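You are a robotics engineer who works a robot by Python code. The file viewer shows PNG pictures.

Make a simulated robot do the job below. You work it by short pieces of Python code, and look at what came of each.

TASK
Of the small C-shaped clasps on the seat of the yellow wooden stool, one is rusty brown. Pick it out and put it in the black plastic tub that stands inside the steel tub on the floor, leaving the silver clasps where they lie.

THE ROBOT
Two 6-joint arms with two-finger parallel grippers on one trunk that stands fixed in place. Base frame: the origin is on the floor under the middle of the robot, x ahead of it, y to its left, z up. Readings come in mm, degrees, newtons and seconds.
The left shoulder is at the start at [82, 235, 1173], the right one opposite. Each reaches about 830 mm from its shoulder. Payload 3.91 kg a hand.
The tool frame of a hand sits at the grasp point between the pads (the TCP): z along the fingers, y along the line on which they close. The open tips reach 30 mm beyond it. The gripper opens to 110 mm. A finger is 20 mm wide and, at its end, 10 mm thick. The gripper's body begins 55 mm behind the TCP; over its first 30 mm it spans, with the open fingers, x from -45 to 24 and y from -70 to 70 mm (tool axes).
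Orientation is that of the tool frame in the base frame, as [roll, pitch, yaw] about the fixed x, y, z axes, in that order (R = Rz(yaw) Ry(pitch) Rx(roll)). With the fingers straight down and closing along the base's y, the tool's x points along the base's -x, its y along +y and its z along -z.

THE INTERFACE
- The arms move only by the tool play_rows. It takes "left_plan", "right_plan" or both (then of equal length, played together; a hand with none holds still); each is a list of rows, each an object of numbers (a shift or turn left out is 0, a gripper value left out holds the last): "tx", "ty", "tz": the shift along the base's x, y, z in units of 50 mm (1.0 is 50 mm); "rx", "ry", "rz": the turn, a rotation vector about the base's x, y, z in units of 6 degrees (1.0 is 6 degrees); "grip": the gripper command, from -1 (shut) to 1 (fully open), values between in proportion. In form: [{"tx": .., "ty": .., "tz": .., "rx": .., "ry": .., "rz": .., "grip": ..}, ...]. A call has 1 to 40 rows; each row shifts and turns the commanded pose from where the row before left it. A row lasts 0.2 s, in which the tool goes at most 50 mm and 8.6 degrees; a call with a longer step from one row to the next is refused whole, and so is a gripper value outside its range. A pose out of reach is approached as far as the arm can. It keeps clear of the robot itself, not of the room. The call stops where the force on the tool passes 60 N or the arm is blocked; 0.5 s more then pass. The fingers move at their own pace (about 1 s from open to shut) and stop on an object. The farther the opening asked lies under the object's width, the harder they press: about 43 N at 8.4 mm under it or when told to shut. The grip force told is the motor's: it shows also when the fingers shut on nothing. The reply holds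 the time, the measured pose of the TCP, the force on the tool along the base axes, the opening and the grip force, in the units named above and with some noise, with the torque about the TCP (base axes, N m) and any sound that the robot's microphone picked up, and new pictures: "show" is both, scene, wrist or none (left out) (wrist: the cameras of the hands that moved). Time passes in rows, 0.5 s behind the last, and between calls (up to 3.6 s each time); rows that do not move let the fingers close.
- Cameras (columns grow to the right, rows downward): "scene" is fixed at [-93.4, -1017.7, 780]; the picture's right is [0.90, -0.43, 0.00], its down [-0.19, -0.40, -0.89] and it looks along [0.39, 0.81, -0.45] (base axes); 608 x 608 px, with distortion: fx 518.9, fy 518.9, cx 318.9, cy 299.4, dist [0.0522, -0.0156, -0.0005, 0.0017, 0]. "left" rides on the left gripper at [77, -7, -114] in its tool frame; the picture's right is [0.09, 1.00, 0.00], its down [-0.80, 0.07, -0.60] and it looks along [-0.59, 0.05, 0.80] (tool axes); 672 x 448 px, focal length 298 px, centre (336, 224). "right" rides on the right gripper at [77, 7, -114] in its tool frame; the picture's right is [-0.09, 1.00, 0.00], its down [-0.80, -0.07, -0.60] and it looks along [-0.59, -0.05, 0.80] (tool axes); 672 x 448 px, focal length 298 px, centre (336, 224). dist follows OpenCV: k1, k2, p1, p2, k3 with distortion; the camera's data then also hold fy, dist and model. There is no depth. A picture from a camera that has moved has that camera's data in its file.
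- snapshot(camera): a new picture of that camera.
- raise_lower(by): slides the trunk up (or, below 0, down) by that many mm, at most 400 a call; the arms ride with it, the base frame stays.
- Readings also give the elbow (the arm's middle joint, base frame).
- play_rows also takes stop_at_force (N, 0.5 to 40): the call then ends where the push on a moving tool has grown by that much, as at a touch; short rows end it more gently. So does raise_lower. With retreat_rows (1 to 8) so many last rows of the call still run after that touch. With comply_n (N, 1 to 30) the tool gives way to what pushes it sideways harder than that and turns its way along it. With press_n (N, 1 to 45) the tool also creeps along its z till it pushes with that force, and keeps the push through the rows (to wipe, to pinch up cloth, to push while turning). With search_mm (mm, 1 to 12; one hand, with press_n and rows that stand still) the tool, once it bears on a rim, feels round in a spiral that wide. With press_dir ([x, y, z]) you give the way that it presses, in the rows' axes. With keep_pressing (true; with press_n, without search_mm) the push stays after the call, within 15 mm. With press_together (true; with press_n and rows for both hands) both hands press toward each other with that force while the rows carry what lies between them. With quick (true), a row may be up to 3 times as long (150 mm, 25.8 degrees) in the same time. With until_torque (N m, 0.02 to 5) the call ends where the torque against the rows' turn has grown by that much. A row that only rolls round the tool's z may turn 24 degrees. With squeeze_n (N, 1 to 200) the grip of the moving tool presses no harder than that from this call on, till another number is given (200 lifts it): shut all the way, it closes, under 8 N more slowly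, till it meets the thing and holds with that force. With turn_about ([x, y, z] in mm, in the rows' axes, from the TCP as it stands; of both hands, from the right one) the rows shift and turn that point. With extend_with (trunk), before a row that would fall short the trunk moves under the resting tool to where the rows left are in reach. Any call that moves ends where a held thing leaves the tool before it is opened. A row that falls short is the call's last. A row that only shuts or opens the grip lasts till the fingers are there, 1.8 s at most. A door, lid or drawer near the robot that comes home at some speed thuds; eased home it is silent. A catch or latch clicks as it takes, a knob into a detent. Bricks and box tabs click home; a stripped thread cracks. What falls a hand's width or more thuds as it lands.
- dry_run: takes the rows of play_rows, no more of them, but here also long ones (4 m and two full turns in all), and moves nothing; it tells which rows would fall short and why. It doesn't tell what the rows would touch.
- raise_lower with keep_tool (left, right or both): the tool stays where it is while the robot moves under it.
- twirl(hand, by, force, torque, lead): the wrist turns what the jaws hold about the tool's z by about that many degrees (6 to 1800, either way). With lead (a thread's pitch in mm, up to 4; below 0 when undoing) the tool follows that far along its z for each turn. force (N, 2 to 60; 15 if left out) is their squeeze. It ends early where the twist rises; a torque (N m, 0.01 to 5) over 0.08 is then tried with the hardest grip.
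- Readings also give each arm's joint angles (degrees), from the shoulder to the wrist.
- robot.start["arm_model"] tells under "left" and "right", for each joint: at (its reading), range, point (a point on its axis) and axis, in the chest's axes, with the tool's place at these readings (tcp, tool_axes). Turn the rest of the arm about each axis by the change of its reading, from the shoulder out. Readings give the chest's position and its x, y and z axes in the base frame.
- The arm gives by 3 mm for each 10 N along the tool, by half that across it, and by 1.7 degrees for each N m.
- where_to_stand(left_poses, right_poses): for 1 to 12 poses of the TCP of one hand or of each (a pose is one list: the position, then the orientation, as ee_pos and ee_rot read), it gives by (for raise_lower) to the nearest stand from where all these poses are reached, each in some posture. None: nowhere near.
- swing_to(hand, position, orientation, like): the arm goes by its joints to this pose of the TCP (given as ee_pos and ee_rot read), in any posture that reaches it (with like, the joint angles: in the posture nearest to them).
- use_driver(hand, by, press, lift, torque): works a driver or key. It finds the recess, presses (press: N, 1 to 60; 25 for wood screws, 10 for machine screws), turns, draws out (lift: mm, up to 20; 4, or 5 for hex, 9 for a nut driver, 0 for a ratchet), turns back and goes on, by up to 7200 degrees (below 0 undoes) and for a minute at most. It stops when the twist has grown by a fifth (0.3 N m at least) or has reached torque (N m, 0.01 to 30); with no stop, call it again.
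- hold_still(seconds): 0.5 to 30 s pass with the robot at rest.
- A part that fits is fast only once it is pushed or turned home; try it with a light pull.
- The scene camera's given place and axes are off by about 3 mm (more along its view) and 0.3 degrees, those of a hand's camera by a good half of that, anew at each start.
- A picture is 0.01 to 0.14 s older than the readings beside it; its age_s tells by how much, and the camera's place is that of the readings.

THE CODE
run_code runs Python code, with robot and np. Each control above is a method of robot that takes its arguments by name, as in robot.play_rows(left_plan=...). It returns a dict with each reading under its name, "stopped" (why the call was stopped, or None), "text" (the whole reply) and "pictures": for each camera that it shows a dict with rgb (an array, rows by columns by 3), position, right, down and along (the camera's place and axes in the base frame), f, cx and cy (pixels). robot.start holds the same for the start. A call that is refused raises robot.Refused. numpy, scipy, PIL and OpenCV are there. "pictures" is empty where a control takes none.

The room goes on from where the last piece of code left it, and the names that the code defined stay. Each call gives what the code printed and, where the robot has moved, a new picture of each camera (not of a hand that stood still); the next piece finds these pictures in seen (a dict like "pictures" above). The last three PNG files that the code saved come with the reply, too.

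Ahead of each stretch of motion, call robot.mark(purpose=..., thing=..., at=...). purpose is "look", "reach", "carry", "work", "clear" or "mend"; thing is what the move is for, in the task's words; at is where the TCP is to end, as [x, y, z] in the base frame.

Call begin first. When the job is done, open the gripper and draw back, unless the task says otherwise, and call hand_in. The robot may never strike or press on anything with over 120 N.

Request:
begin()

```text
The code runs in /workdir/runs/start0.
time: 0.0
left_ee_pos: [424.9, 233.9, 736.0]
left_ee_rot: [179.9, -0.1, -179.9]
left_wrist_force: [0.5, -0.1, -0.1]
left_wrist_torque: [0.02, 0.0, 0.0]
left_grip_width: 109.9
left_grip_force: 0.2
left_joint angles: [7.8, 2.1, 0.0, 105.8, 2.4, -113.3, 2.6]
left_elbow: [148.2, 246.7, 826.5]
right_ee_pos: [285.9, -382.8, 734.6]
right_ee_rot: [179.9, -0.1, 179.9]
right_wrist_force: [0.3, 0.3, -0.6]
right_wrist_torque: [0.02, 0.0, -0.03]
right_grip_width: 110.2
right_grip_force: 0.0
right_joint angles: [-16.8, 36.4, 0.0, 120.4, 35.7, -98.3, 13.6]
right_elbow: [1.5, -440.7, 902.1]
trunk travel left (down, up): [-668.0, 272.0]
chest position: [2.7, -1.1, 1172.8]
chest axes: [[1.0, 0.0, -0.0022], [0.0, 1.0, 0.001], [0.0022, -0.001, 1.0]]
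at 0 s; pictures: scene, right, left
```

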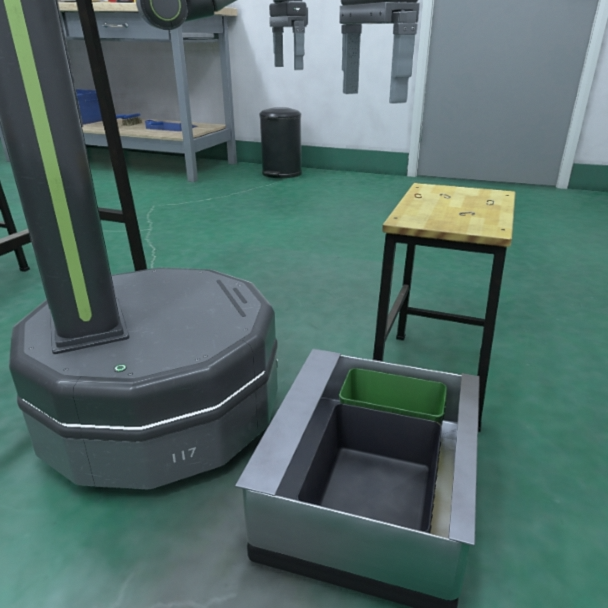

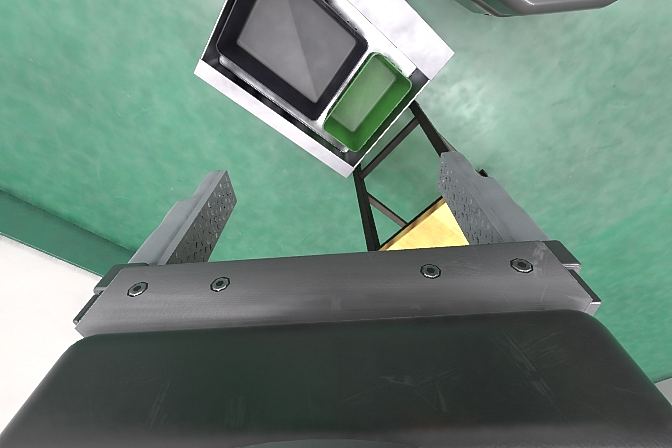

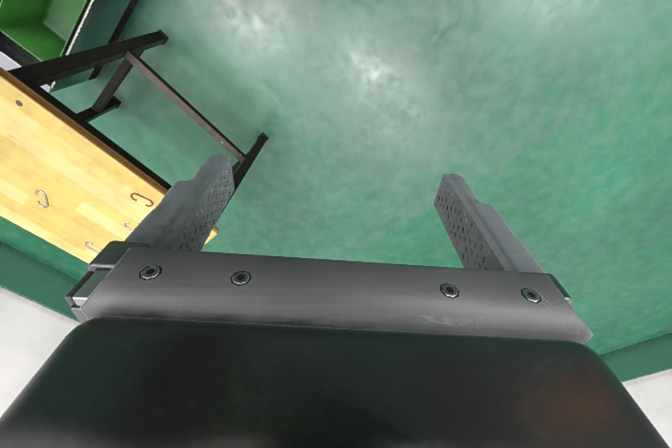

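```python
from PIL import Image
import cv2
S=robot.start
print(S.keys())
P=S['pictures']
for k,v in P.items():
    print(k,{a:(b if a!='rgb' else b.shape) for a,b in v.items()})
def crop(p,box,s,name):
    im=Image.fromarray(np.asarray(p['rgb']).astype(np.uint8)).crop(box)
    im=im.resize((int(im.width*s),int(im.height*s)),Image.BICUBIC); im.save(name)
crop(P['scene'],(370,170,530,260),6,'a.png')
crop(P['left'],(0,130,240,290),4,'b.png')
crop(P['right'],(180,0,500,260),3,'c.png')
print(S['arm_model'])
```

```text
dict_keys(['stopped', 'text', 'time', 'left_ee_pos', 'left_ee_rot', 'left_wrist_force', 'left_wrist_torque', 'left_grip_width', 'left_grip_force', 'left_joint angles', 'left_elbow', 'right_ee_pos', 'right_ee_rot', 'right_wrist_force', 'right_wrist_torque', 'right_grip_width', 'right_grip_force', 'right_joint angles', 'right_elbow', 'trunk travel left (down, up)', 'chest position', 'chest axes', 'pictures', 'arm_model'])
scene {'position': array([  -93.4, -1017.7,   780. ]), 'right': array([ 0.9004, -0.435 ,  0.    ]), 'down': array([-0.1946, -0.4027, -0.8944]), 'along': array([ 0.3891,  0.8053, -0.4472]), 'f': 518.9, 'cx': 318.9, 'cy': 299.4, 'fy': 518.9, 'dist': array([ 0.0522, -0.0156, -0.0005,  0.0017,  0.    ]), 'model': 'radial', 'age_s': 0.111, 'rgb': (608, 608, 3)}
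right {'position': array([ 209.9, -378.3,  850. ]), 'right': array([8.770e-02, 9.961e-01, 9.000e-04]), 'down': array([ 0.8016, -0.0712,  0.5936]), 'along': array([ 0.5914, -0.0514, -0.8048]), 'f': 298.4, 'cx': 336.0, 'cy': 224.0, 'age_s': 0.105, 'rgb': (448, 672, 3)}
left {'position': array([347.8, 227.8, 849.9]), 'right': array([-0.0875,  0.9962,  0.0018]), 'down': array([0.8013, 0.0693, 0.5942]), 'along': array([ 0.5918,  0.0534, -0.8043]), 'f': 298.4, 'cx': 336.0, 'cy': 224.0, 'age_s': 0.106, 'rgb': (448, 672, 3)}
{'left': {'at': [7.84, 2.1, 0.0, 105.8, 2.4, -113.32, 2.58], 'range': [[-66.0, 170.0], [-23.0, 147.0], [0.0, 0.0], [2.0, 144.0], [-164.0, 164.0], [-115.0, 115.0], [-172.0, 172.0]], 'point': [[77.5, 166.1, 0.2], [79.8, 236.1, 0.3], [94.1, 239.6, -103.7], [147.1, 247.1, -343.6], [240.1, 243.7, -324.9], [420.7, 235.6, -246.2], [420.9, 235.5, -301.2]], 'axis': [[0.0005, -0.9692, -0.2465], [0.9904, -0.0336, 0.1344], [0.0, 0.0, 0.0], [-0.0288, -0.9989, -0.0377], [-0.916, 0.0415, -0.3989], [-0.0456, -0.999, 0.0008], [-0.0033, 0.001, 1.0]], 'slides': [False, False, False, False, False, False, False], 'tcp': [421.3, 235.4, -436.2], 'tool_axes': [[-1.0, 0.0006, -0.0033], [0.0006, 1.0, -0.0009], [0.0033, -0.001, -1.0]]}, 'right': {'at': [-16.81, 36.39, 0.0, 120.37, 35.71, -98.32, 13.62], 'range': [[-66.0, 170.0], [-23.0, 147.0], [0.0, 0.0], [2.0, 144.0], [-164.0, 164.0], [-115.0, 115.0], [-172.0, 172.0]], 'point': [[77.5, -163.9, 0.5], [72.5, -233.7, 1.3], [44.5, -295.0, -79.2], [-1.6, -439.6, -272.6], [92.7, -428.7, -274.9], [282.2, -382.7, -245.8], [282.4, -382.7, -300.8]], 'axis': [[-0.0005, -0.9687, 0.2483], [-0.9579, 0.0718, 0.2781], [0.0, 0.0, 0.0], [0.1074, -0.8084, 0.5787], [0.9611, 0.2334, 0.1477], [0.2357, -0.9718, 0.0017], [0.0033, -0.001, -1.0]], 'slides':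 [False, False, False, False, False, False, False], 'tcp': [282.8, -382.9, -435.8], 'tool_axes': [[-1.0, -0.0003, -0.0033], [-0.0003, 1.0, -0.001], [0.0033, -0.001, -1.0]]}}
at 0 s; pictures: a.png, b.png, c.png
```

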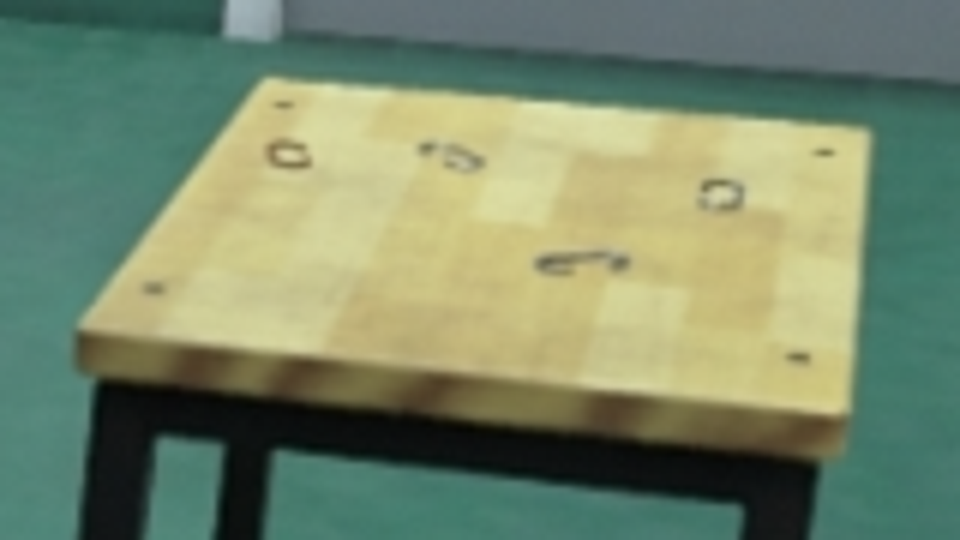

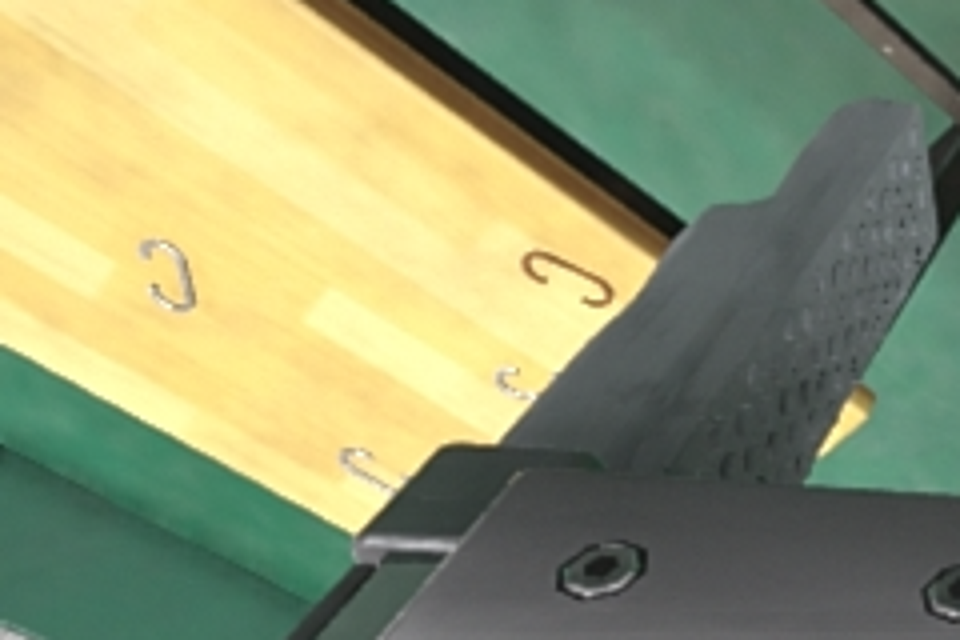

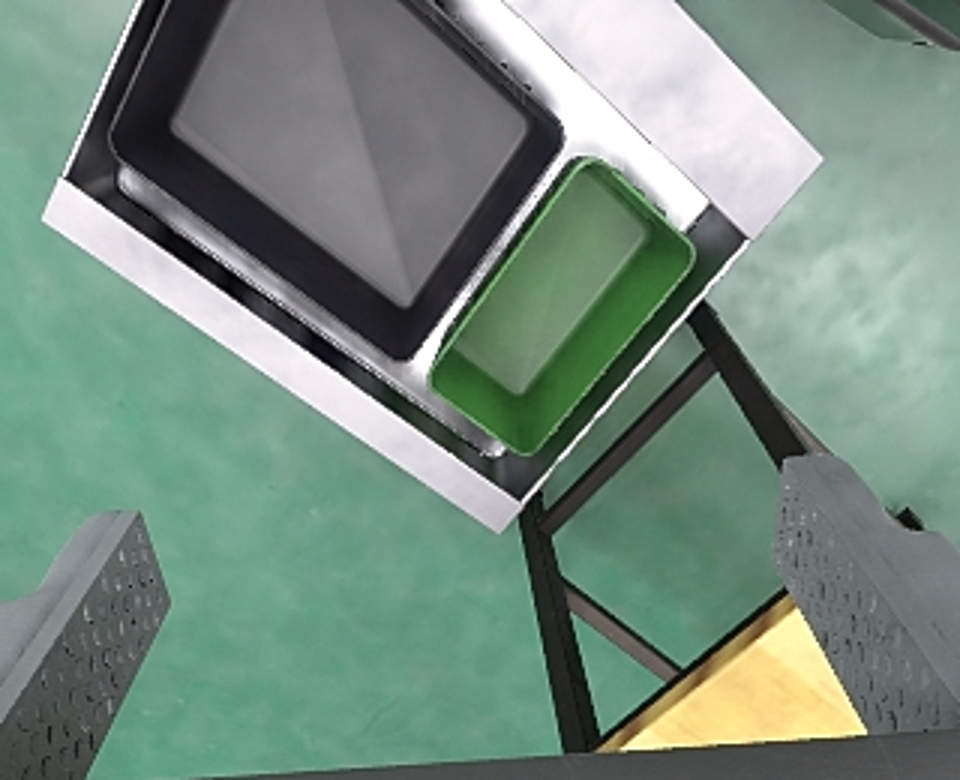

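```python
def ray(p,u,v):
    if 'dist' in p:
        K=np.array([[p['f'],0,p['cx']],[0,p['fy'],p['cy']],[0,0,1]])
        x,y=cv2.undistortPoints(np.array([[[u,v]]],float),K,np.array(p['dist']))[0,0]
    else:
        x,y=(u-p['cx'])/p['f'],(v-p['cy'])/p['f']
    d=x*np.array(p['right'])+y*np.array(p['down'])+np.array(p['along'])
    return np.array(p['position'],float),d/np.linalg.norm(d)
def tri(*rs):
    A=np.zeros((3,3));b=np.zeros(3)
    for o,d in rs:
        M=np.eye(3)-np.outer(d,d);A+=M;b+=M@o
    X=np.linalg.solve(A,b)
    return X.round(1),[round(np.linalg.norm(np.cross(X-o,d)),1) for o,d in rs]
def onz(p,u,v,z):
    o,d=ray(p,u,v);return (o+d*(z-o[2])/d[2]).round(1)
def proj(p,X):
    X=np.array(X,float)-p['position'];c=np.array([X@p['right'],X@p['down'],X@p['along']])
    if 'dist' in p:
        K=np.array([[p['f'],0,p['cx']],[0,p['fy'],p['cy']],[0,0,1]])
        return cv2.projectPoints(c[None],np.zeros(3),np.zeros(3),K,np.array(p['dist']))[0][0,0]
    return np.array([p['cx']+p['f']*c[0]/c[2],p['cy']+p['f']*c[1]/c[2]])
sc,L,Rr=P['scene'],P['left'],P['right']
a=lambda x,y:(370+x/6,170+y/6); b=lambda x,y:(x/4,130+y/4); c=lambda x,y:(180+x/3,y/3)
print('brown',tri(ray(sc,*a(288,156)),ray(L,*b(568,279))))
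print('silver1',tri(ray(sc,*a(583,263)),ray(L,*b(170,276))))
print('screw',tri(ray(sc,*a(153,288)),ray(L,19,103)))
print('corner',tri(ray(sc,*a(265,78)),ray(L,*b(872,400))))
print('steel corners',tri(ray(sc,313,349),ray(Rr,*c(823,158))),tri(ray(sc,479,376),ray(Rr,*c(500,533))),tri(ray(sc,474,544),ray(Rr,*c(42,215))))
crop(sc,(220,330,500,608),3.5,'a.png')
```

```text
brown (array([622.8, -53.4, 453.7]), [np.float64(3.6), np.float64(3.6)])
silver1 (array([ 635.3, -208.7,  452.5]), [np.float64(3.4), np.float64(3.4)])
screw (array([ 487.4, -166.5,  453.2]), [np.float64(3.4), np.float64(3.4)])
corner (array([681.8,  52.1, 450.4]), [np.float64(8.4), np.float64(8.4)])
steel corners (array([ 307.4, -155.8,  185.6]), [np.float64(1.4), np.float64(1.4)]) (array([ 562.9, -382.8,  180.9]), [np.float64(2.3), np.float64(2.3)]) (array([ 296.8, -675.6,  179.1]), [np.float64(2.1), np.float64(2.1)])
at 0 s; pictures: a.png
```

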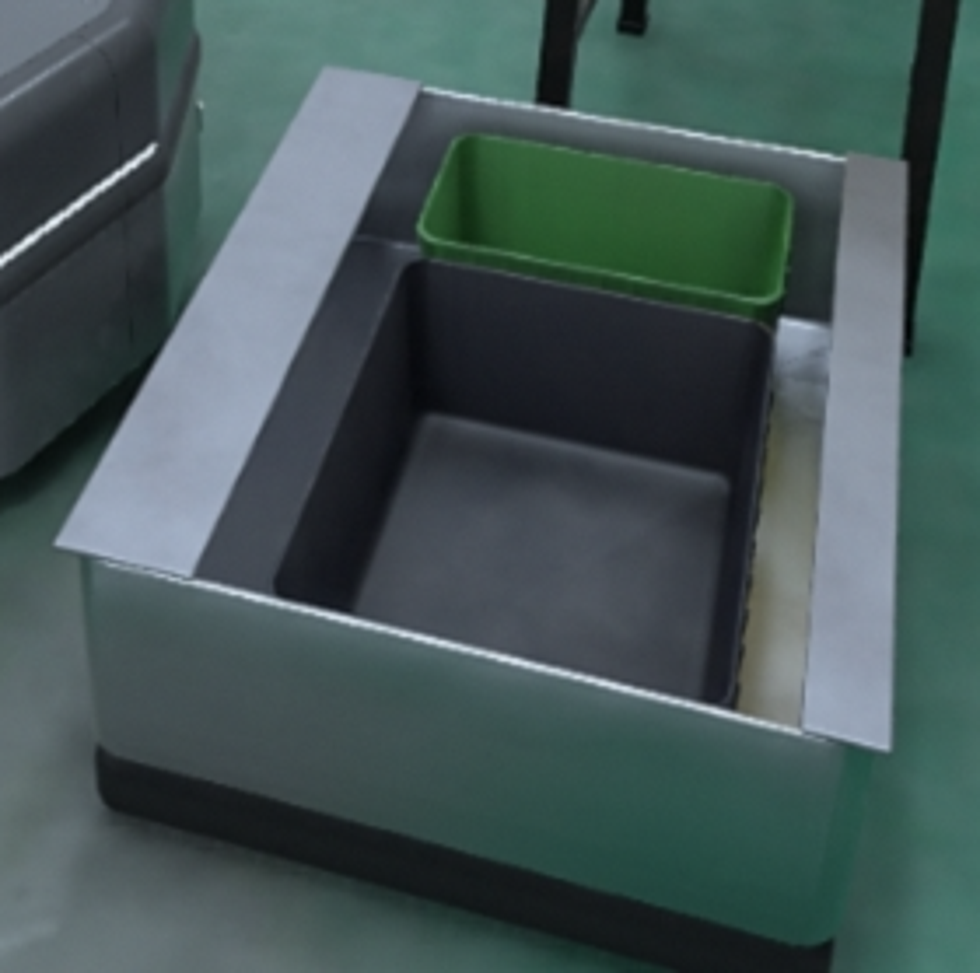

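```python
d=lambda x,y:(220+x/3.5,330+y/3.5)
print('black rim',tri(ray(sc,*d(412,260)),ray(Rr,*c(566,130))),tri(ray(sc,*d(773,327)),ray(Rr,*c(405,362))),tri(ray(sc,*d(735,705)),ray(Rr,*c(108,145))))
print('black floor',tri(ray(sc,*d(425,413)),ray(Rr,*c(527,126))),tri(ray(sc,*d(727,478)),ray(Rr,*c(405,308))))
for z in(130,140):print(onz(sc,*d(275,590),z))
print('floor3',onz(Rr,*c(172,126),30))
z=453
print('seat',[onz(sc,*a(*q),z) for q in [(265,78),(872,128),(850,414),(77,330)]])
print('brown L',[onz(L,*b(*q),z) for q in [(524,268),(540,253),(600,280),(612,297),(585,302),(548,281)]])
print('silver',[onz(sc,*a(*q),z) for q in [(288,156),(452,157),(721,195),(583,263)]])
```

```text
black rim (array([ 280.5, -319.9,  162.5]), [np.float64(2.5), np.float64(2.5)]) (array([ 422.8, -445.9,  160.2]), [np.float64(3.1), np.float64(3.1)]) (array([ 263.6, -624.4,  163.1]), [np.float64(4.1), np.float64(4.1)])
black floor (array([ 282.3, -339.9,   71.3]), [np.float64(0.1), np.float64(0.1)]) (array([ 404.8, -448. ,   67.7]), [np.float64(1.1), np.float64(1.1)])
[ 137.2 -466.2  130. ]
[ 133.6 -474.7  140. ]
floor3 [ 261.5 -615.3   30. ]
seat [array([694.8,  59.6, 453. ]), array([ 859.5, -115.6,  453. ]), array([ 612.6, -360.3,  453. ]), array([ 446.9, -188.7,  453. ])]
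brown L [array([615.4, -66.5, 453. ]), array([608. , -58.3, 453. ]), array([618.5, -38.8, 453. ]), array([626.2, -36.3, 453. ]), array([629.5, -47.6, 453. ]), array([620.7, -59.1, 453. ])]
silver [array([632.2, -45.2, 453. ]), array([687.3, -74.7, 453. ]), array([ 742.2, -161.3,  453. ]), array([ 642.1, -204.5,  453. ])]
at 0 s; pictures: none, as the robot has not moved
```

```python
def top(p,cx,cy,z,half,s,name=None,marks=()):
    n=int(2*half*s)
    jj,ii=np.meshgrid(np.arange(n),np.arange(n))
    X=np.stack([cx+(jj-n/2)/s,cy-(ii-n/2)/s,np.full(jj.shape,z)],-1)-p['position']
    cc=np.stack([X@p['right'],X@p['down'],X@p['along']],-1)
    if 'dist' in p:
        K=np.array([[p['f'],0,p['cx']],[0,p['fy'],p['cy']],[0,0,1]])
        uv=cv2.projectPoints(cc.reshape(-1,3),np.zeros(3),np.zeros(3),K,np.array(p['dist']))[0].reshape(n,n,2)
        u,v=uv[...,0],uv[...,1]
    else:
        u=p['cx']+p['f']*cc[...,0]/cc[...,2];v=p['cy']+p['f']*cc[...,1]/cc[...,2]
    im=cv2.remap(np.asarray(p['rgb']).astype(np.uint8),(u-.5).astype(np.float32),(v-.5).astype(np.float32),cv2.INTER_CUBIC)
    for g in range(-1000,1000,10):
        j=int((g-cx)*s+n/2); i=int(-(g-cy)*s+n/2)
        if 0<=j<n: cv2.line(im,(j,0),(j,10),(0,0,255)); cv2.putText(im,str(g),(j-14,24),0,.4,(0,0,255))
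        if 0<=i<n: cv2.line(im,(0,i),(10,i),(0,0,255)); cv2.putText(im,str(g),(12,i+4),0,.4,(0,0,255))
    for m in marks: cv2.circle(im,(int((m[0]-cx)*s+n/2),int(-(m[1]-cy)*s+n/2)),3,(255,0,0),-1)
    if name: Image.fromarray(im).save(name)
    return im
top(L,620,-52,453,40,10,'a.png')
top(sc,630,-48,453,40,10,'b.png')
for yaw in (152,242):
    print(yaw,robot.where_to_stand(right_poses=[[625,-50,482,180,0,yaw],[625,-50,560,180,0,yaw]])['text'])
    print(yaw,robot.where_to_stand(right_poses=[[273,-472,105,180,0,yaw]])['text'])
    print(yaw,robot.where_to_stand(right_poses=[[625,-50,482,180,0,yaw],[625,-50,560,180,0,yaw],[273,-472,105,180,0,yaw]])['text'])
```

```text
152 by: None
152 by: -500.0
152 by: None
242 by: None
242 by: -500.0
242 by: None
at 0 s; pictures: scene, a.png, b.png
```

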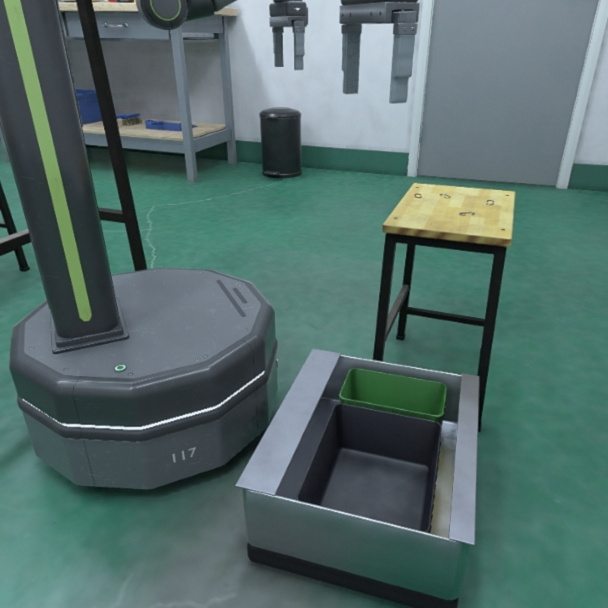

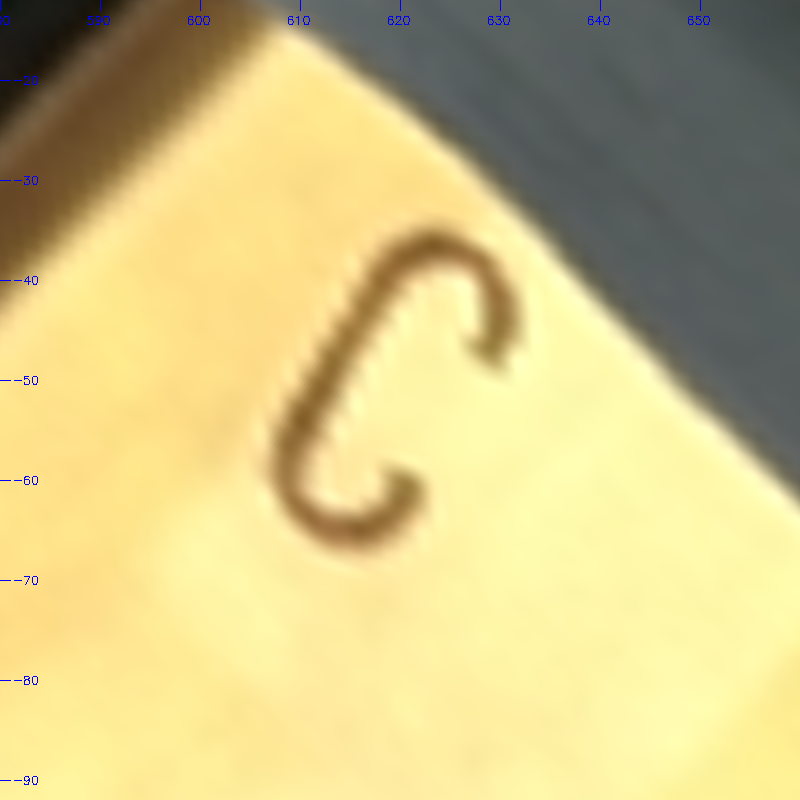

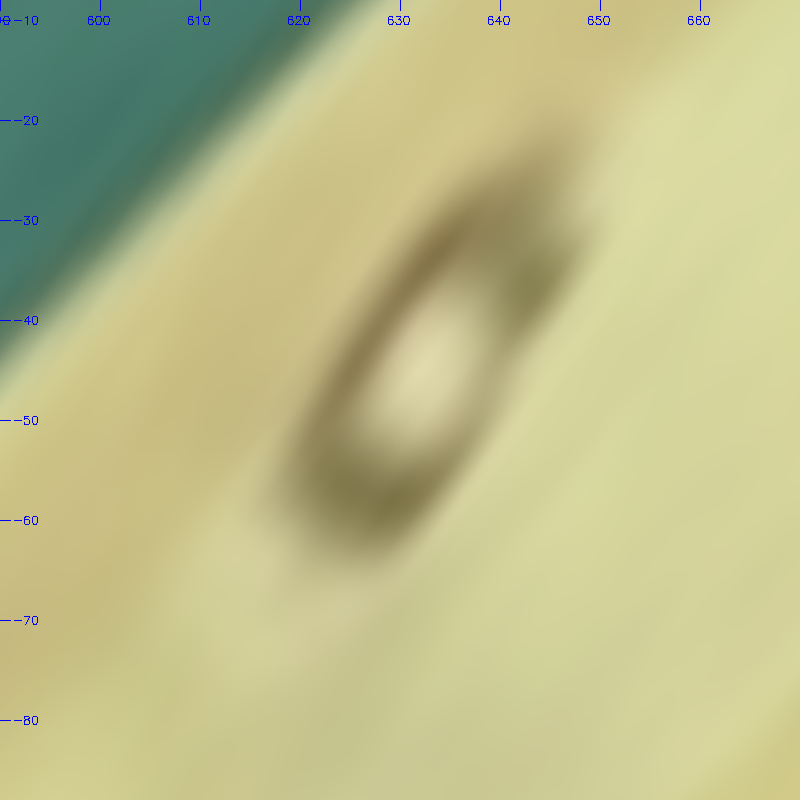

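```python
from scipy.spatial.transform import Rotation as Rot
from scipy.optimize import least_squares
AM=S['arm_model']
def fk(h,q):
    m=AM[h];R=np.eye(3);t=np.zeros(3);pts=[]
    for i in range(7):
        ax=np.array(m['axis'][i]);p=np.array(m['point'][i]);pts.append(R@p+t)
        Ri=Rot.from_rotvec(ax*np.radians(q[i]-m['at'][i])).as_matrix()
        t=t+R@(p-Ri@p);R=R@Ri
    return R@np.array(m['tcp'])+t,R@np.array(m['tool_axes']).T,pts
CH=np.array(S['chest position']);CA=np.array(S['chest axes']).T
idx=[0,1,3,4,5,6]
def ik(h,pos,Rm,by,q0=None):
    m=AM[h];q0=np.array(m['at'] if q0 is None else q0,float);rg=np.array(m['range'])
    pc=CA.T@(np.array(pos)-CH-[0,0,by]);Rc=CA.T@Rm
    def f(x):
        q=q0.copy();q[idx]=x;p,R,_=fk(h,q)
        return np.r_[p-pc,200*Rot.from_matrix(R@Rc.T).as_rotvec()]
    r=least_squares(f,np.clip(q0[idx],rg[idx,0]+.01,rg[idx,1]-.01),bounds=(rg[idx,0],rg[idx,1]))
    q=q0.copy();q[idx]=r.x
    return q.round(1),round(np.linalg.norm(r.fun),1)
E=lambda r,p,y:Rot.from_euler('xyz',[r,p,y],degrees=True).as_matrix()
for by in(-250,-300,-350,-400,-450,-500,-550):
    print(by,'R',ik('right',[621,-52,482],E(180,0,242),by),'L',ik('left',[621,-52,482],E(180,0,242),by),'tubR',ik('right',[273,-472,105],E(180,0,230),by))
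```

```text
-250 R (array([ 48.8,  -9.9,   0. ,  40.7,  -2.1, -87.6, -43.9]), np.float64(0.0)) L (array([ 66.9, -17.2,   0. ,   7. ,   0.7, -68.6,  90.5]), np.float64(7.9)) tubR (array([ 11.9,  19.5,   0. ,   7. ,  45.4, -22.5, -93.3]), np.float64(53.0))
-300 R (array([ 48.5, -10.2,   0. ,  51.1,  -2.4, -97.7, -44.2]), np.float64(0.0)) L (array([ 62.4, -17.5,   0. ,  25.1,  -1.5, -84.4,  90.1]), np.float64(0.0)) tubR (array([ 13.5,  21.7,   0. ,   7. ,  47.2, -28.6, -95.1]), np.float64(10.8))
-350 R (array([  50.1,  -10.1,    0. ,   58.2,   -1.9, -106.2,  -44. ]), np.float64(0.0)) L (array([ 60.9, -17.9,   0. ,  37.7,  -2.4, -95.7,  89.6]), np.float64(0.0)) tubR (array([ -1.1,  24.2,   0. ,  43.2,  33.9, -47.4, -74.3]), np.float64(0.0))
-400 R (array([  53.1,   -9.6,    0. ,   63. ,   -0.6, -113.7,  -43.4]), np.float64(0.0)) L (array([  62.6,  -17.8,    0. ,   44.6,   -1.6, -104. ,   89.8]), np.float64(0.0)) tubR (array([ -8.3,  27.2,   0. ,  62.7,  32.3, -58.1, -66.4]), np.float64(0.0))
-450 R (array([  57.8,   -8.4,    0. ,   62.1,    1.9, -115. ,  -42. ]), np.float64(20.7)) L (array([  65.9,  -17.1,    0. ,   48.6,    0.3, -110.8,   90.6]), np.float64(0.0)) tubR (array([-12.9,  30.8,   0. ,  76.8,  33.5, -66.3, -60.7]), np.float64(0.0))
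-500 R (array([  65.2,   -6.5,    0. ,   56.1,    6.4, -115. ,  -40.1]), np.float64(43.0)) L (array([  71.3,  -15.9,    0. ,   48.3,    3.7, -115. ,   92.1]), np.float64(4.8)) tubR (array([-16.3,  35.4,   0. ,  88.4,  36.3, -72.9, -55.1]), np.float64(0.0))
-550 R (array([  81. ,   -3.8,    0. ,   33.9,   12.7, -115. ,  -39.2]), np.float64(58.0)) L (array([  80.8,  -13.6,    0. ,   39.2,    9.5, -115. ,   93.8]), np.float64(18.1)) tubR (array([-18.9,  41.2,   0. ,  98.2,  40.5, -77.9, -49.2]), np.float64(0.0))
at 0 s; pictures: none, as the robot has not moved
```

```python
def row(dp=(0,0,0),rv=(0,0,0),g=None):
    r=dict(tx=dp[0]/50,ty=dp[1]/50,tz=dp[2]/50,rx=rv[0]/6,ry=rv[1]/6,rz=rv[2]/6)
    r={k:float(v) for k,v in r.items()}
    if g is not None:r['grip']=float(g)
    return r
p0=np.array(S['right_ee_pos'])
for z in (700,735,780,820):
    print(z,robot.dry_run(right_plan=[row(np.array([621,-52,z])-p0,(0,0,62))])['text'])
for z in (482,520,560):
  for yaw in (-118,152):
    print(z,yaw,robot.where_to_stand(right_poses=[[621,-52,z,180,0,yaw]])['text'])
for by in (-350,-400,-450,-500):
    print(by,robot.dry_run(right_plan=[row(np.array([273,-472,105-by])-p0,(0,0,50))])['text'])
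```

```text
700 every row is in reach
735 every row is in reach
780 right hand would fall short: row 1 (row 1: joint 5 at its end (1 is at the shoulder); short by 319.0 mm and 42.0 degrees; another posture of the arm reaches the last pose; with extend_with the robot looks for a place from which the rows are in reach)
820 right hand would fall short: row 1 (row 1: joint 5 at its end (1 is at the shoulder); short by 360.0 mm and 46.0 degrees; another posture of the arm reaches the last pose; with extend_with the robot looks for a place from which the rows are in reach)
482 -118 by: -400.0
482 152 by: -400.0
520 -118 by: -300.0
520 152 by: -300.0
560 -118 by: -300.0
560 152 by: -300.0
-350 every row is in reach
-400 every row is in reach
-450 every row is in reach
-500 every row is in reach
at 0 s; pictures: scene
```

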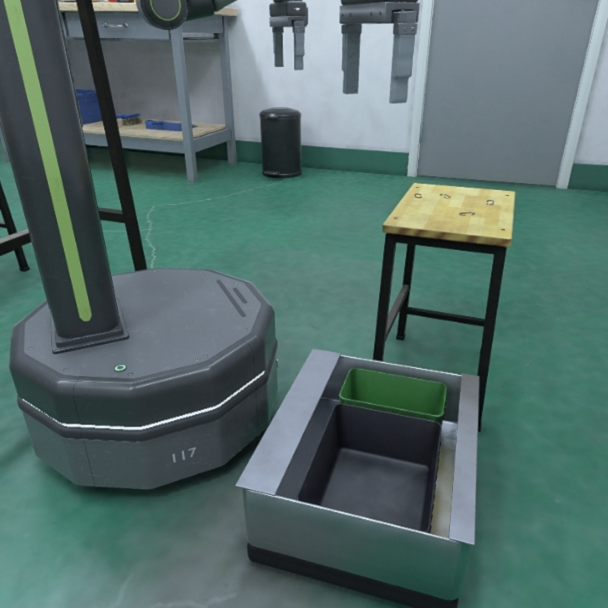

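```python
def prof(n,r=3):
    w=np.array([min(1,(i+1)/(r+1),(n-i)/(r+1)) for i in range(n)],float);return np.r_[0,np.cumsum(w)/w.sum()]
G=np.array([620,-52,745.])
s=prof(14)
pts=[p0+(G-p0)*np.array([t,t,t**4]) for t in s]
q=None
for t,p in zip(s,pts):
    q,e=ik('right',p,E(180,0,180+61*t),0,q);print(p.round(),q,e)
print(ik('right',[620,-52,478],E(180,0,241),-205,q))
g=lambda w:w/55-1
plan1=[row(pts[i+1]-pts[i],(0,0,61*(s[i+1]-s[i])),g(110+(38-110)*min(1,(i+1)/8))) for i in range(14)]
print(robot.dry_run(right_plan=plan1)['text'])
```

```text
[ 286. -383.  735.] [-16.5  35.9   0.  120.   35.3 -98.5  13.3] 0.0
[ 293. -375.  735.] [ -14.9   33.8    0.   119.8   33.7 -100.4   11.4] 0.0
[ 309. -360.  735.] [ -11.9   29.7    0.   119.1   30.3 -103.8    7.3] 0.0
[ 331. -338.  735.] [  -7.6   23.7    0.   117.5   24.9 -107.8    1.1] 0.0
[ 362. -308.  735.] [  -2.2   16.4    0.   114.5   17.6 -111.4   -7.2] 0.0
[ 392. -278.  735.] [   2.8   10.     0.   110.6   10.9 -113.   -14.9] 0.0
[ 423. -247.  735.] [   7.7    4.6    0.   105.7    5.1 -113.   -21.7] 0.0
[ 453. -217.  735.] [  12.5    0.2    0.    99.8    0.5 -111.9  -27.3] 0.0
[ 483. -187.  736.] [  17.5   -3.3    0.    93.1   -2.7 -110.1  -31.7] 0.0
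[ 514. -157.  737.] [  22.9   -5.9    0.    85.3   -4.6 -107.5  -35.2] 0.0
[ 544. -127.  738.] [  28.8   -7.8    0.    76.4   -5.4 -104.2  -38. ] 0.0
[574. -97. 740.] [  35.4   -9.1    0.    65.8   -5.1 -100.1  -40.2] 0.0
[597. -75. 742.] [ 41.2  -9.7   0.   56.3  -4.1 -96.1 -41.7] 0.0
[612. -60. 744.] [ 45.7 -10.    0.   48.7  -3.1 -92.7 -42.6] 0.0
[620. -52. 745.] [ 48.2 -10.1   0.   44.3  -2.4 -90.7 -43.1] 0.0
(array([ 53. ,  -9.4,   0. ,  23. ,  -0.5, -73.7, -42.1]), np.float64(0.0))
every row is in reach
at 0 s; pictures: scene
```

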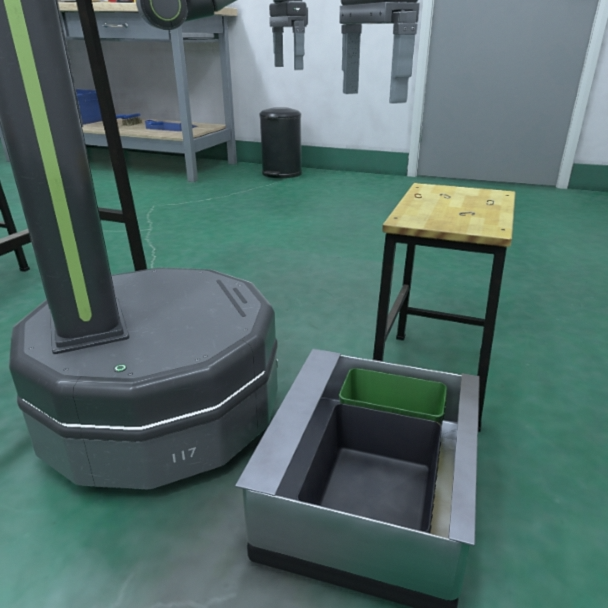

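```python
def st(r):
    print({k:r[k] for k in ('stopped','right_ee_pos','right_ee_rot','right_wrist_force','right_grip_width','right_grip_force','right_joint angles','chest position') if k in r})
robot.mark(purpose='reach',thing='rusty brown clasp',at=[620,-52,530])
r=robot.play_rows(right_plan=plan1,show='wrist');st(r)
H1=r['pictures']['right']
if r['stopped'] is None and np.linalg.norm(np.array(r['right_ee_pos'])-G)<10:
    r=robot.raise_lower(by=-215);print(r['text'])
Image.fromarray(H1['rgb']).save('a.png')
```

```text
{'stopped': None, 'right_ee_pos': [620.2, -52.5, 745.4], 'right_ee_rot': [179.8, 0.2, -119.1], 'right_wrist_force': [-0.1, -0.5, 0.2], 'right_grip_width': 38.3, 'right_grip_force': 0.1, 'right_joint angles': [47.5, -10.2, 0.0, 46.2, -2.5, -91.6, -43.2], 'chest position': [4.9, 0.3, 1173.7]}
time: 6.6
left_ee_pos: [423.0, 235.1, 521.3]
left_ee_rot: [180.0, -0.1, -179.9]
left_wrist_force: [0.6, -0.2, -0.8]
left_wrist_torque: [-0.01, 0.01, 0.01]
left_grip_width: 109.9
left_grip_force: 0.0
left_joint angles: [7.7, 2.0, 0.0, 106.2, 2.2, -113.5, 2.5]
left_elbow: [146.8, 245.5, 616.0]
right_ee_pos: [619.9, -52.5, 531.4]
right_ee_rot: [179.8, 0.2, -119.1]
right_wrist_force: [0.8, 0.0, -0.5]
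right_wrist_torque: [0.01, -0.02, -0.03]
right_grip_width: 38.3
right_grip_force: 0.0
right_joint angles: [47.6, -10.2, 0.0, 46.1, -2.5, -91.6, -43.1]
right_elbow: [338.7, -141.9, 735.0]
trunk travel left (down, up): [-453.0, 487.0]
chest position: [3.7, 0.4, 959.1]
chest axes: [[1.0, 0.0, -0.0039], [0.0, 1.0, -0.0007], [0.0039, 0.0007, 1.0]]
at 7 s; pictures: scene, right, left, a.png
```

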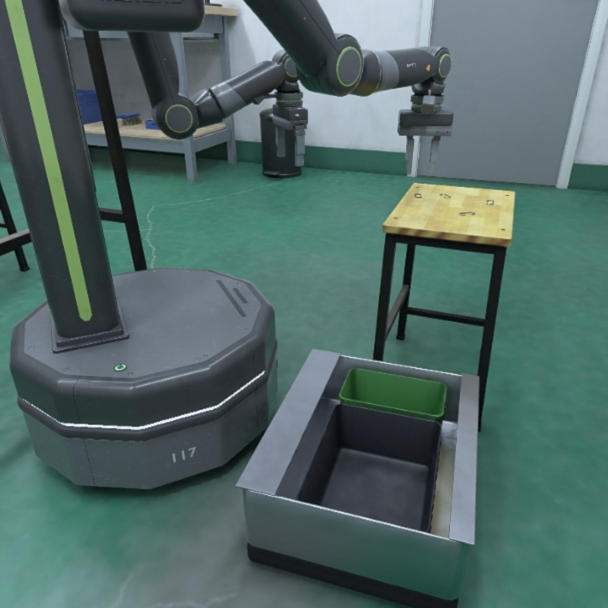

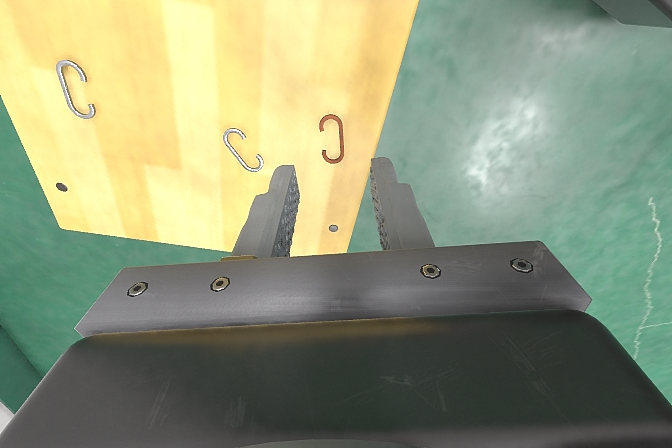

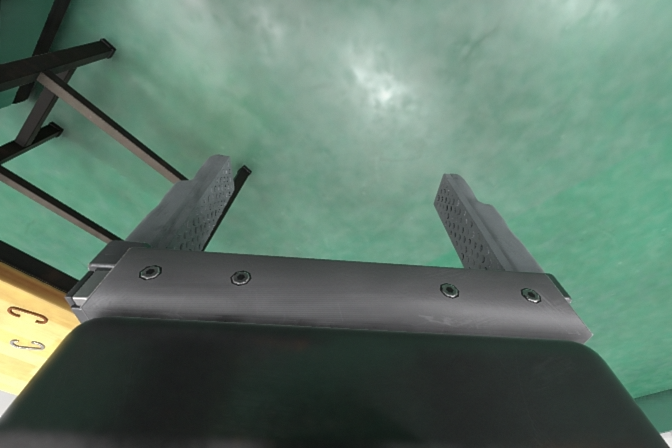

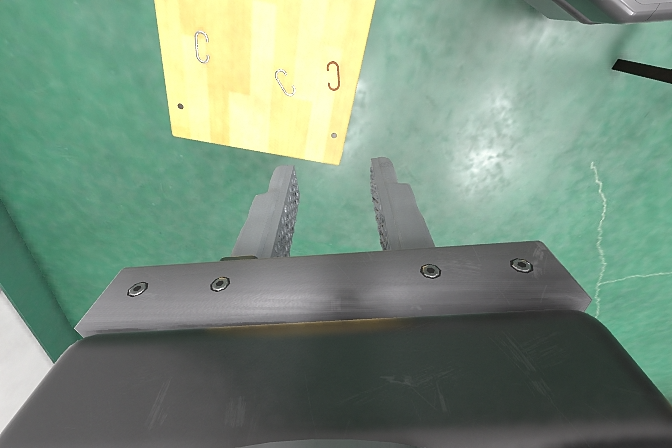

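```python
H2=seen['right'];L2=seen['left']
print('brown',tri(ray(H1,333,76),ray(H2,332.5,140.5)),tri(ray(L2,28,315.5),ray(H2,332.5,140.5)),tri(ray(L,*b(568,279)),ray(H2,332.5,140.5)))
print('screw',tri(ray(H1,180.5,106.3),ray(H2,61.5,187.5)),tri(ray(H1,334,135.5),ray(H2,333.5,228.5)))
ims=[top(p,621,-52,452,30,8) for p in (H1,H2,L,L2)]
Image.fromarray(np.vstack([np.hstack(ims[:2]),np.hstack(ims[2:])])).save('a.png')
crop(H2,(240,90,440,270),5,'b.png')
Rm=E(*r['right_ee_rot']);pp=np.array(r['right_ee_pos'])
for x in(-10,10):
    for y in(-19.15,19.15):print(x,y,(proj(H2,pp+Rm@[x,y,30])-[240,90])*5)
```

```text
brown (array([619.8, -58.3, 458. ]), [np.float64(0.1), np.float64(0.1)]) (array([622.4, -55.4, 450.4]), [np.float64(1.0), np.float64(1.0)]) (array([622.5, -55. , 447.5]), [np.float64(0.3), np.float64(0.3)])
screw (array([ 807.2, -139.8,  451.4]), [np.float64(0.1), np.float64(0.1)]) (array([662.5,   5.7, 451.1]), [np.float64(0.6), np.float64(0.6)])
-10 -19.15 [329.97810794 538.68623268]
-10 19.15 [671.01032931 512.52843497]
10 -19.15 [301.5732739  375.56465762]
10 19.15 [668.35883313 345.22577607]
at 7 s; pictures: a.png, b.png
```

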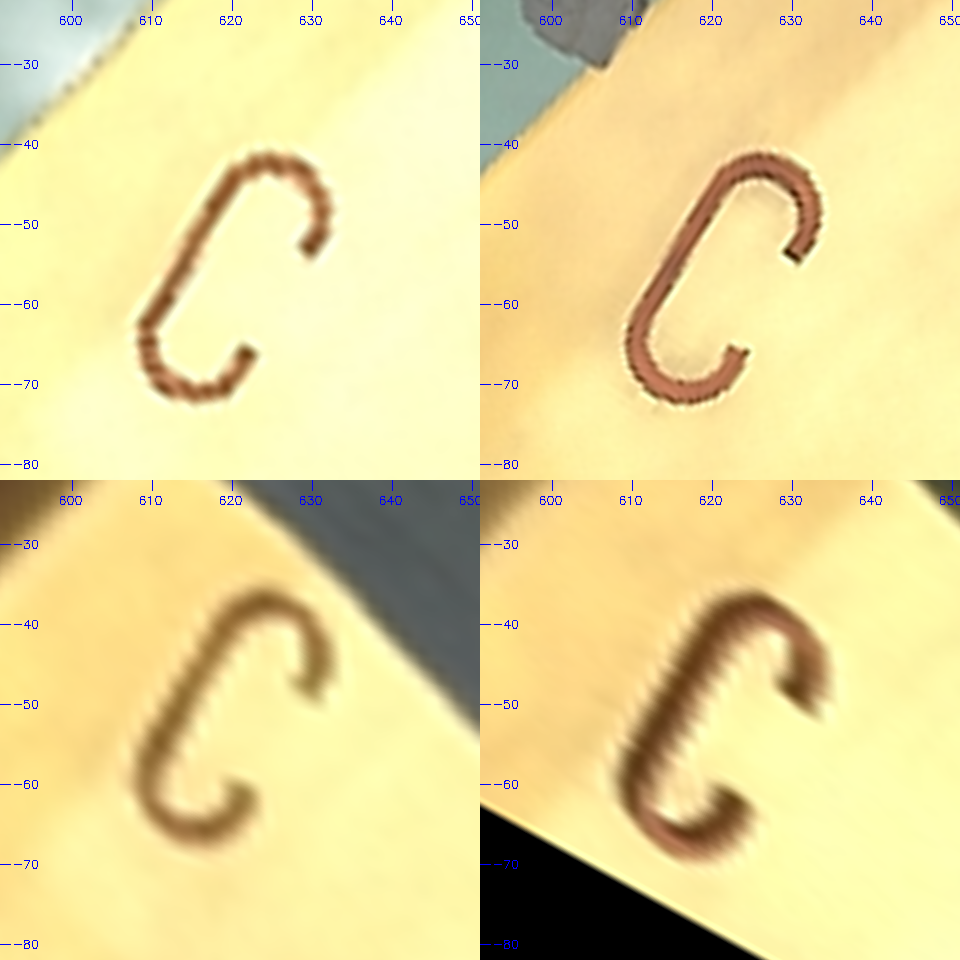

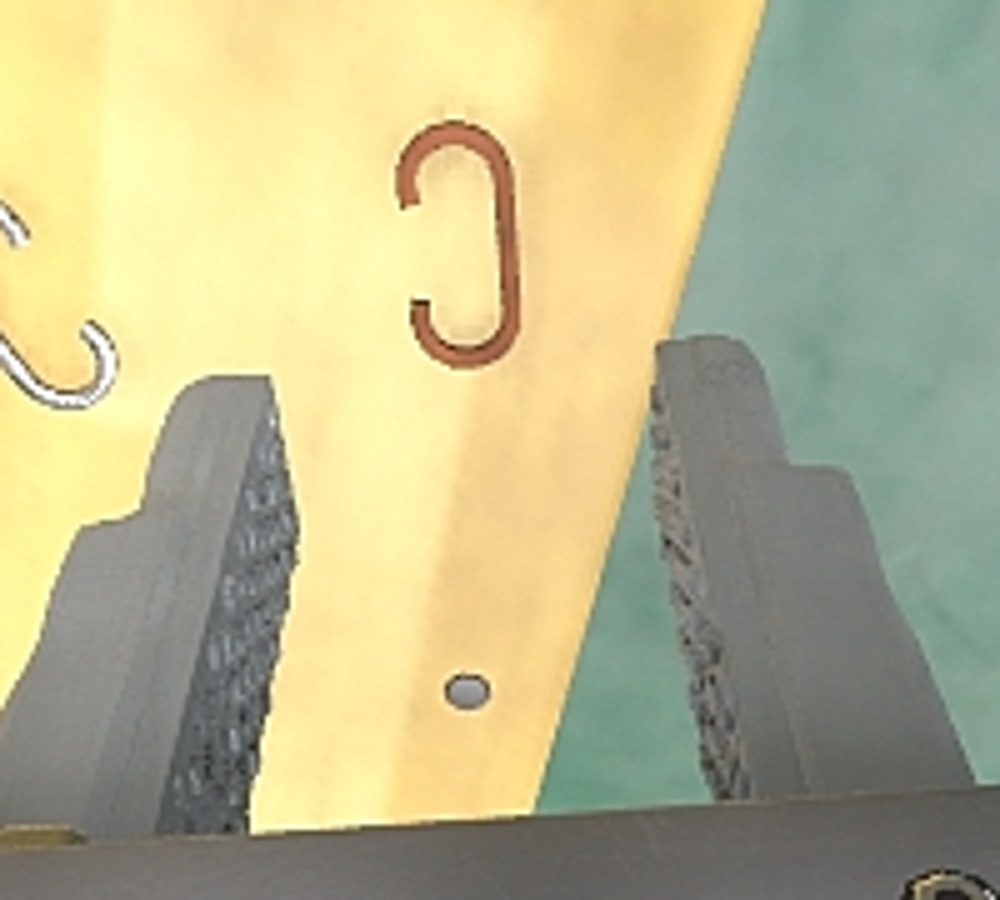

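```python
def line(r,goal,Rg=None,n=6,ramp=2,grip=None):
    p=np.array(r['right_ee_pos']);dp=np.array(goal)-p
    rv=np.zeros(3) if Rg is None else Rot.from_matrix(Rg@E(*r['right_ee_rot']).T).as_rotvec(degrees=True)
    s=np.diff(prof(n,ramp));return [row(dp*k,rv*k,grip) for k in s]
robot.mark(purpose='reach',thing='rusty brown clasp',at=[620,-55,480])
r=robot.play_rows(right_plan=line(r,[619.8,-55,487],E(180,0,238.5),5),show='wrist');st(r)
H3=r['pictures']['right']
crop(H3,(240,110,440,290),5,'b.png')
ims=[top(p,621,-52,450,30,8) for p in (H2,H3)]
Image.fromarray(np.hstack(ims)).save('a.png')
```

```text
{'stopped': None, 'right_ee_pos': [619.4, -53.7, 486.8], 'right_ee_rot': [-179.9, -0.2, -121.2], 'right_wrist_force': [0.4, 0.4, -0.5], 'right_grip_width': 38.3, 'right_grip_force': 0.0, 'right_joint angles': [49.1, -9.7, 0.0, 34.7, -2.1, -81.7, -40.5], 'chest position': [3.8, 0.4, 959.0]}
at 9 s; pictures: scene, right, b.png, a.png
```

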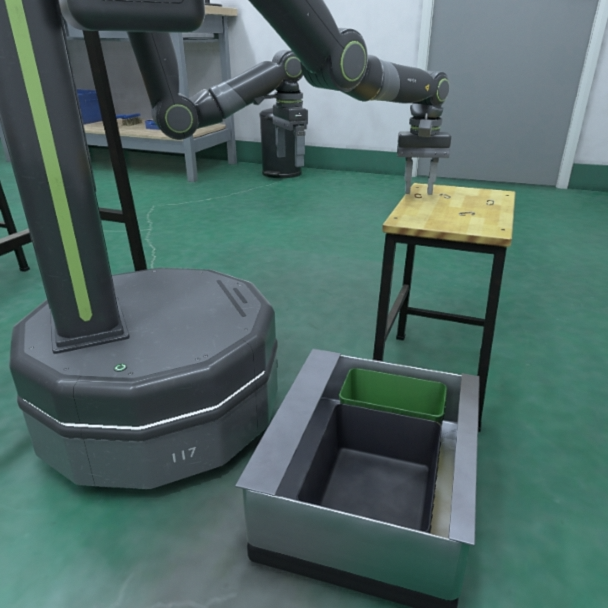

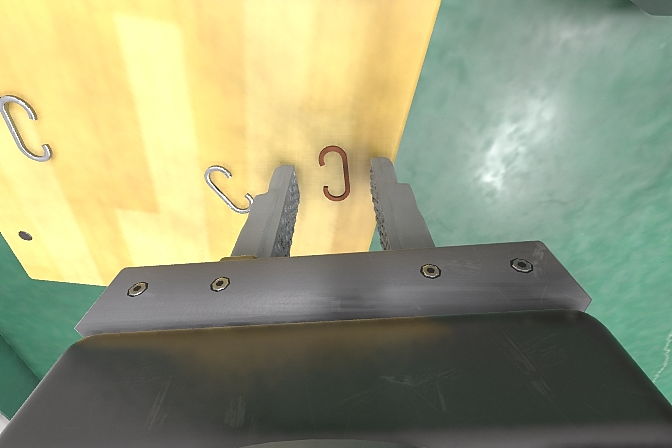

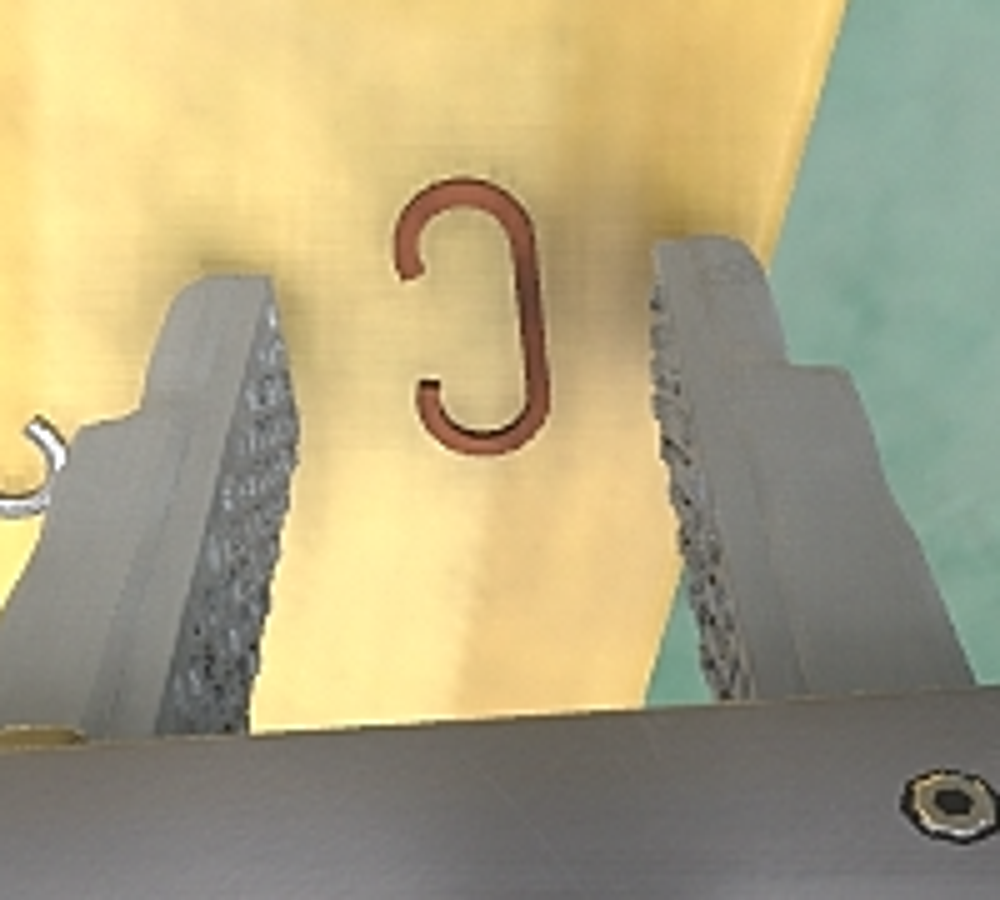

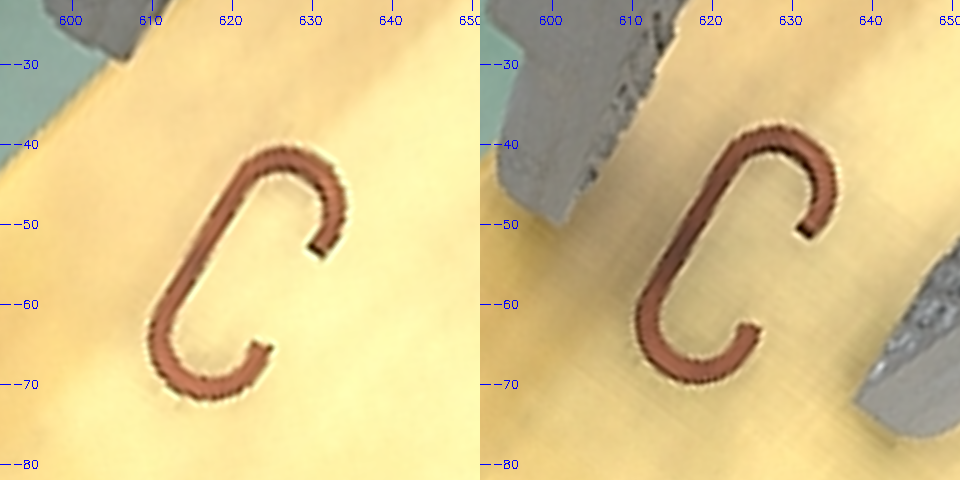

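```python
rows=[row((0.2,0.2,-1.5)),row((0.2,0.2,-1.2))]+[row((0,0,-0.8))]*11
r=robot.play_rows(right_plan=rows,stop_at_force=2.5,show='wrist');print(r['text'])
crop(r['pictures']['right'],(240,110,440,290),5,'b.png')
```

```text
time: 11.0
left_ee_pos: [424.4, 234.5, 519.9]
left_ee_rot: [180.0, -0.1, -179.9]
left_wrist_force: [0.4, 0.5, -0.4]
left_wrist_torque: [0.01, -0.01, 0.01]
left_grip_width: 109.9
left_grip_force: 0.1
left_joint angles: [7.7, 2.0, 0.0, 106.1, 2.2, -113.4, 2.5]
left_elbow: [147.0, 245.8, 614.6]
right_ee_pos: [618.9, -55.0, 479.8]
right_ee_rot: [-179.9, -0.2, -121.2]
right_wrist_force: [0.0, -0.7, 0.5]
right_wrist_torque: [0.0, 0.0, 0.03]
right_grip_width: 38.3
right_grip_force: 0.1
right_joint angles: [49.8, -9.6, 0.0, 32.0, -1.8, -79.6, -40.3]
right_elbow: [349.2, -142.2, 743.1]
right joints allow a turn about the tool's z of: [210.0, -130.0]
trunk travel left (down, up): [-454.0, 486.0]
chest position: [3.8, 0.3, 959.0]
chest axes: [[1.0, 0.0, -0.004], [0.0, 1.0, -0.0007], [0.004, 0.0007, 1.0]]
stopped in row 9 (right hand): the force on the tool changed by as much as was asked; the commanded pose now lies on the row's line, as far along as the tool got
at 11 s; pictures: scene, right, b.png
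```

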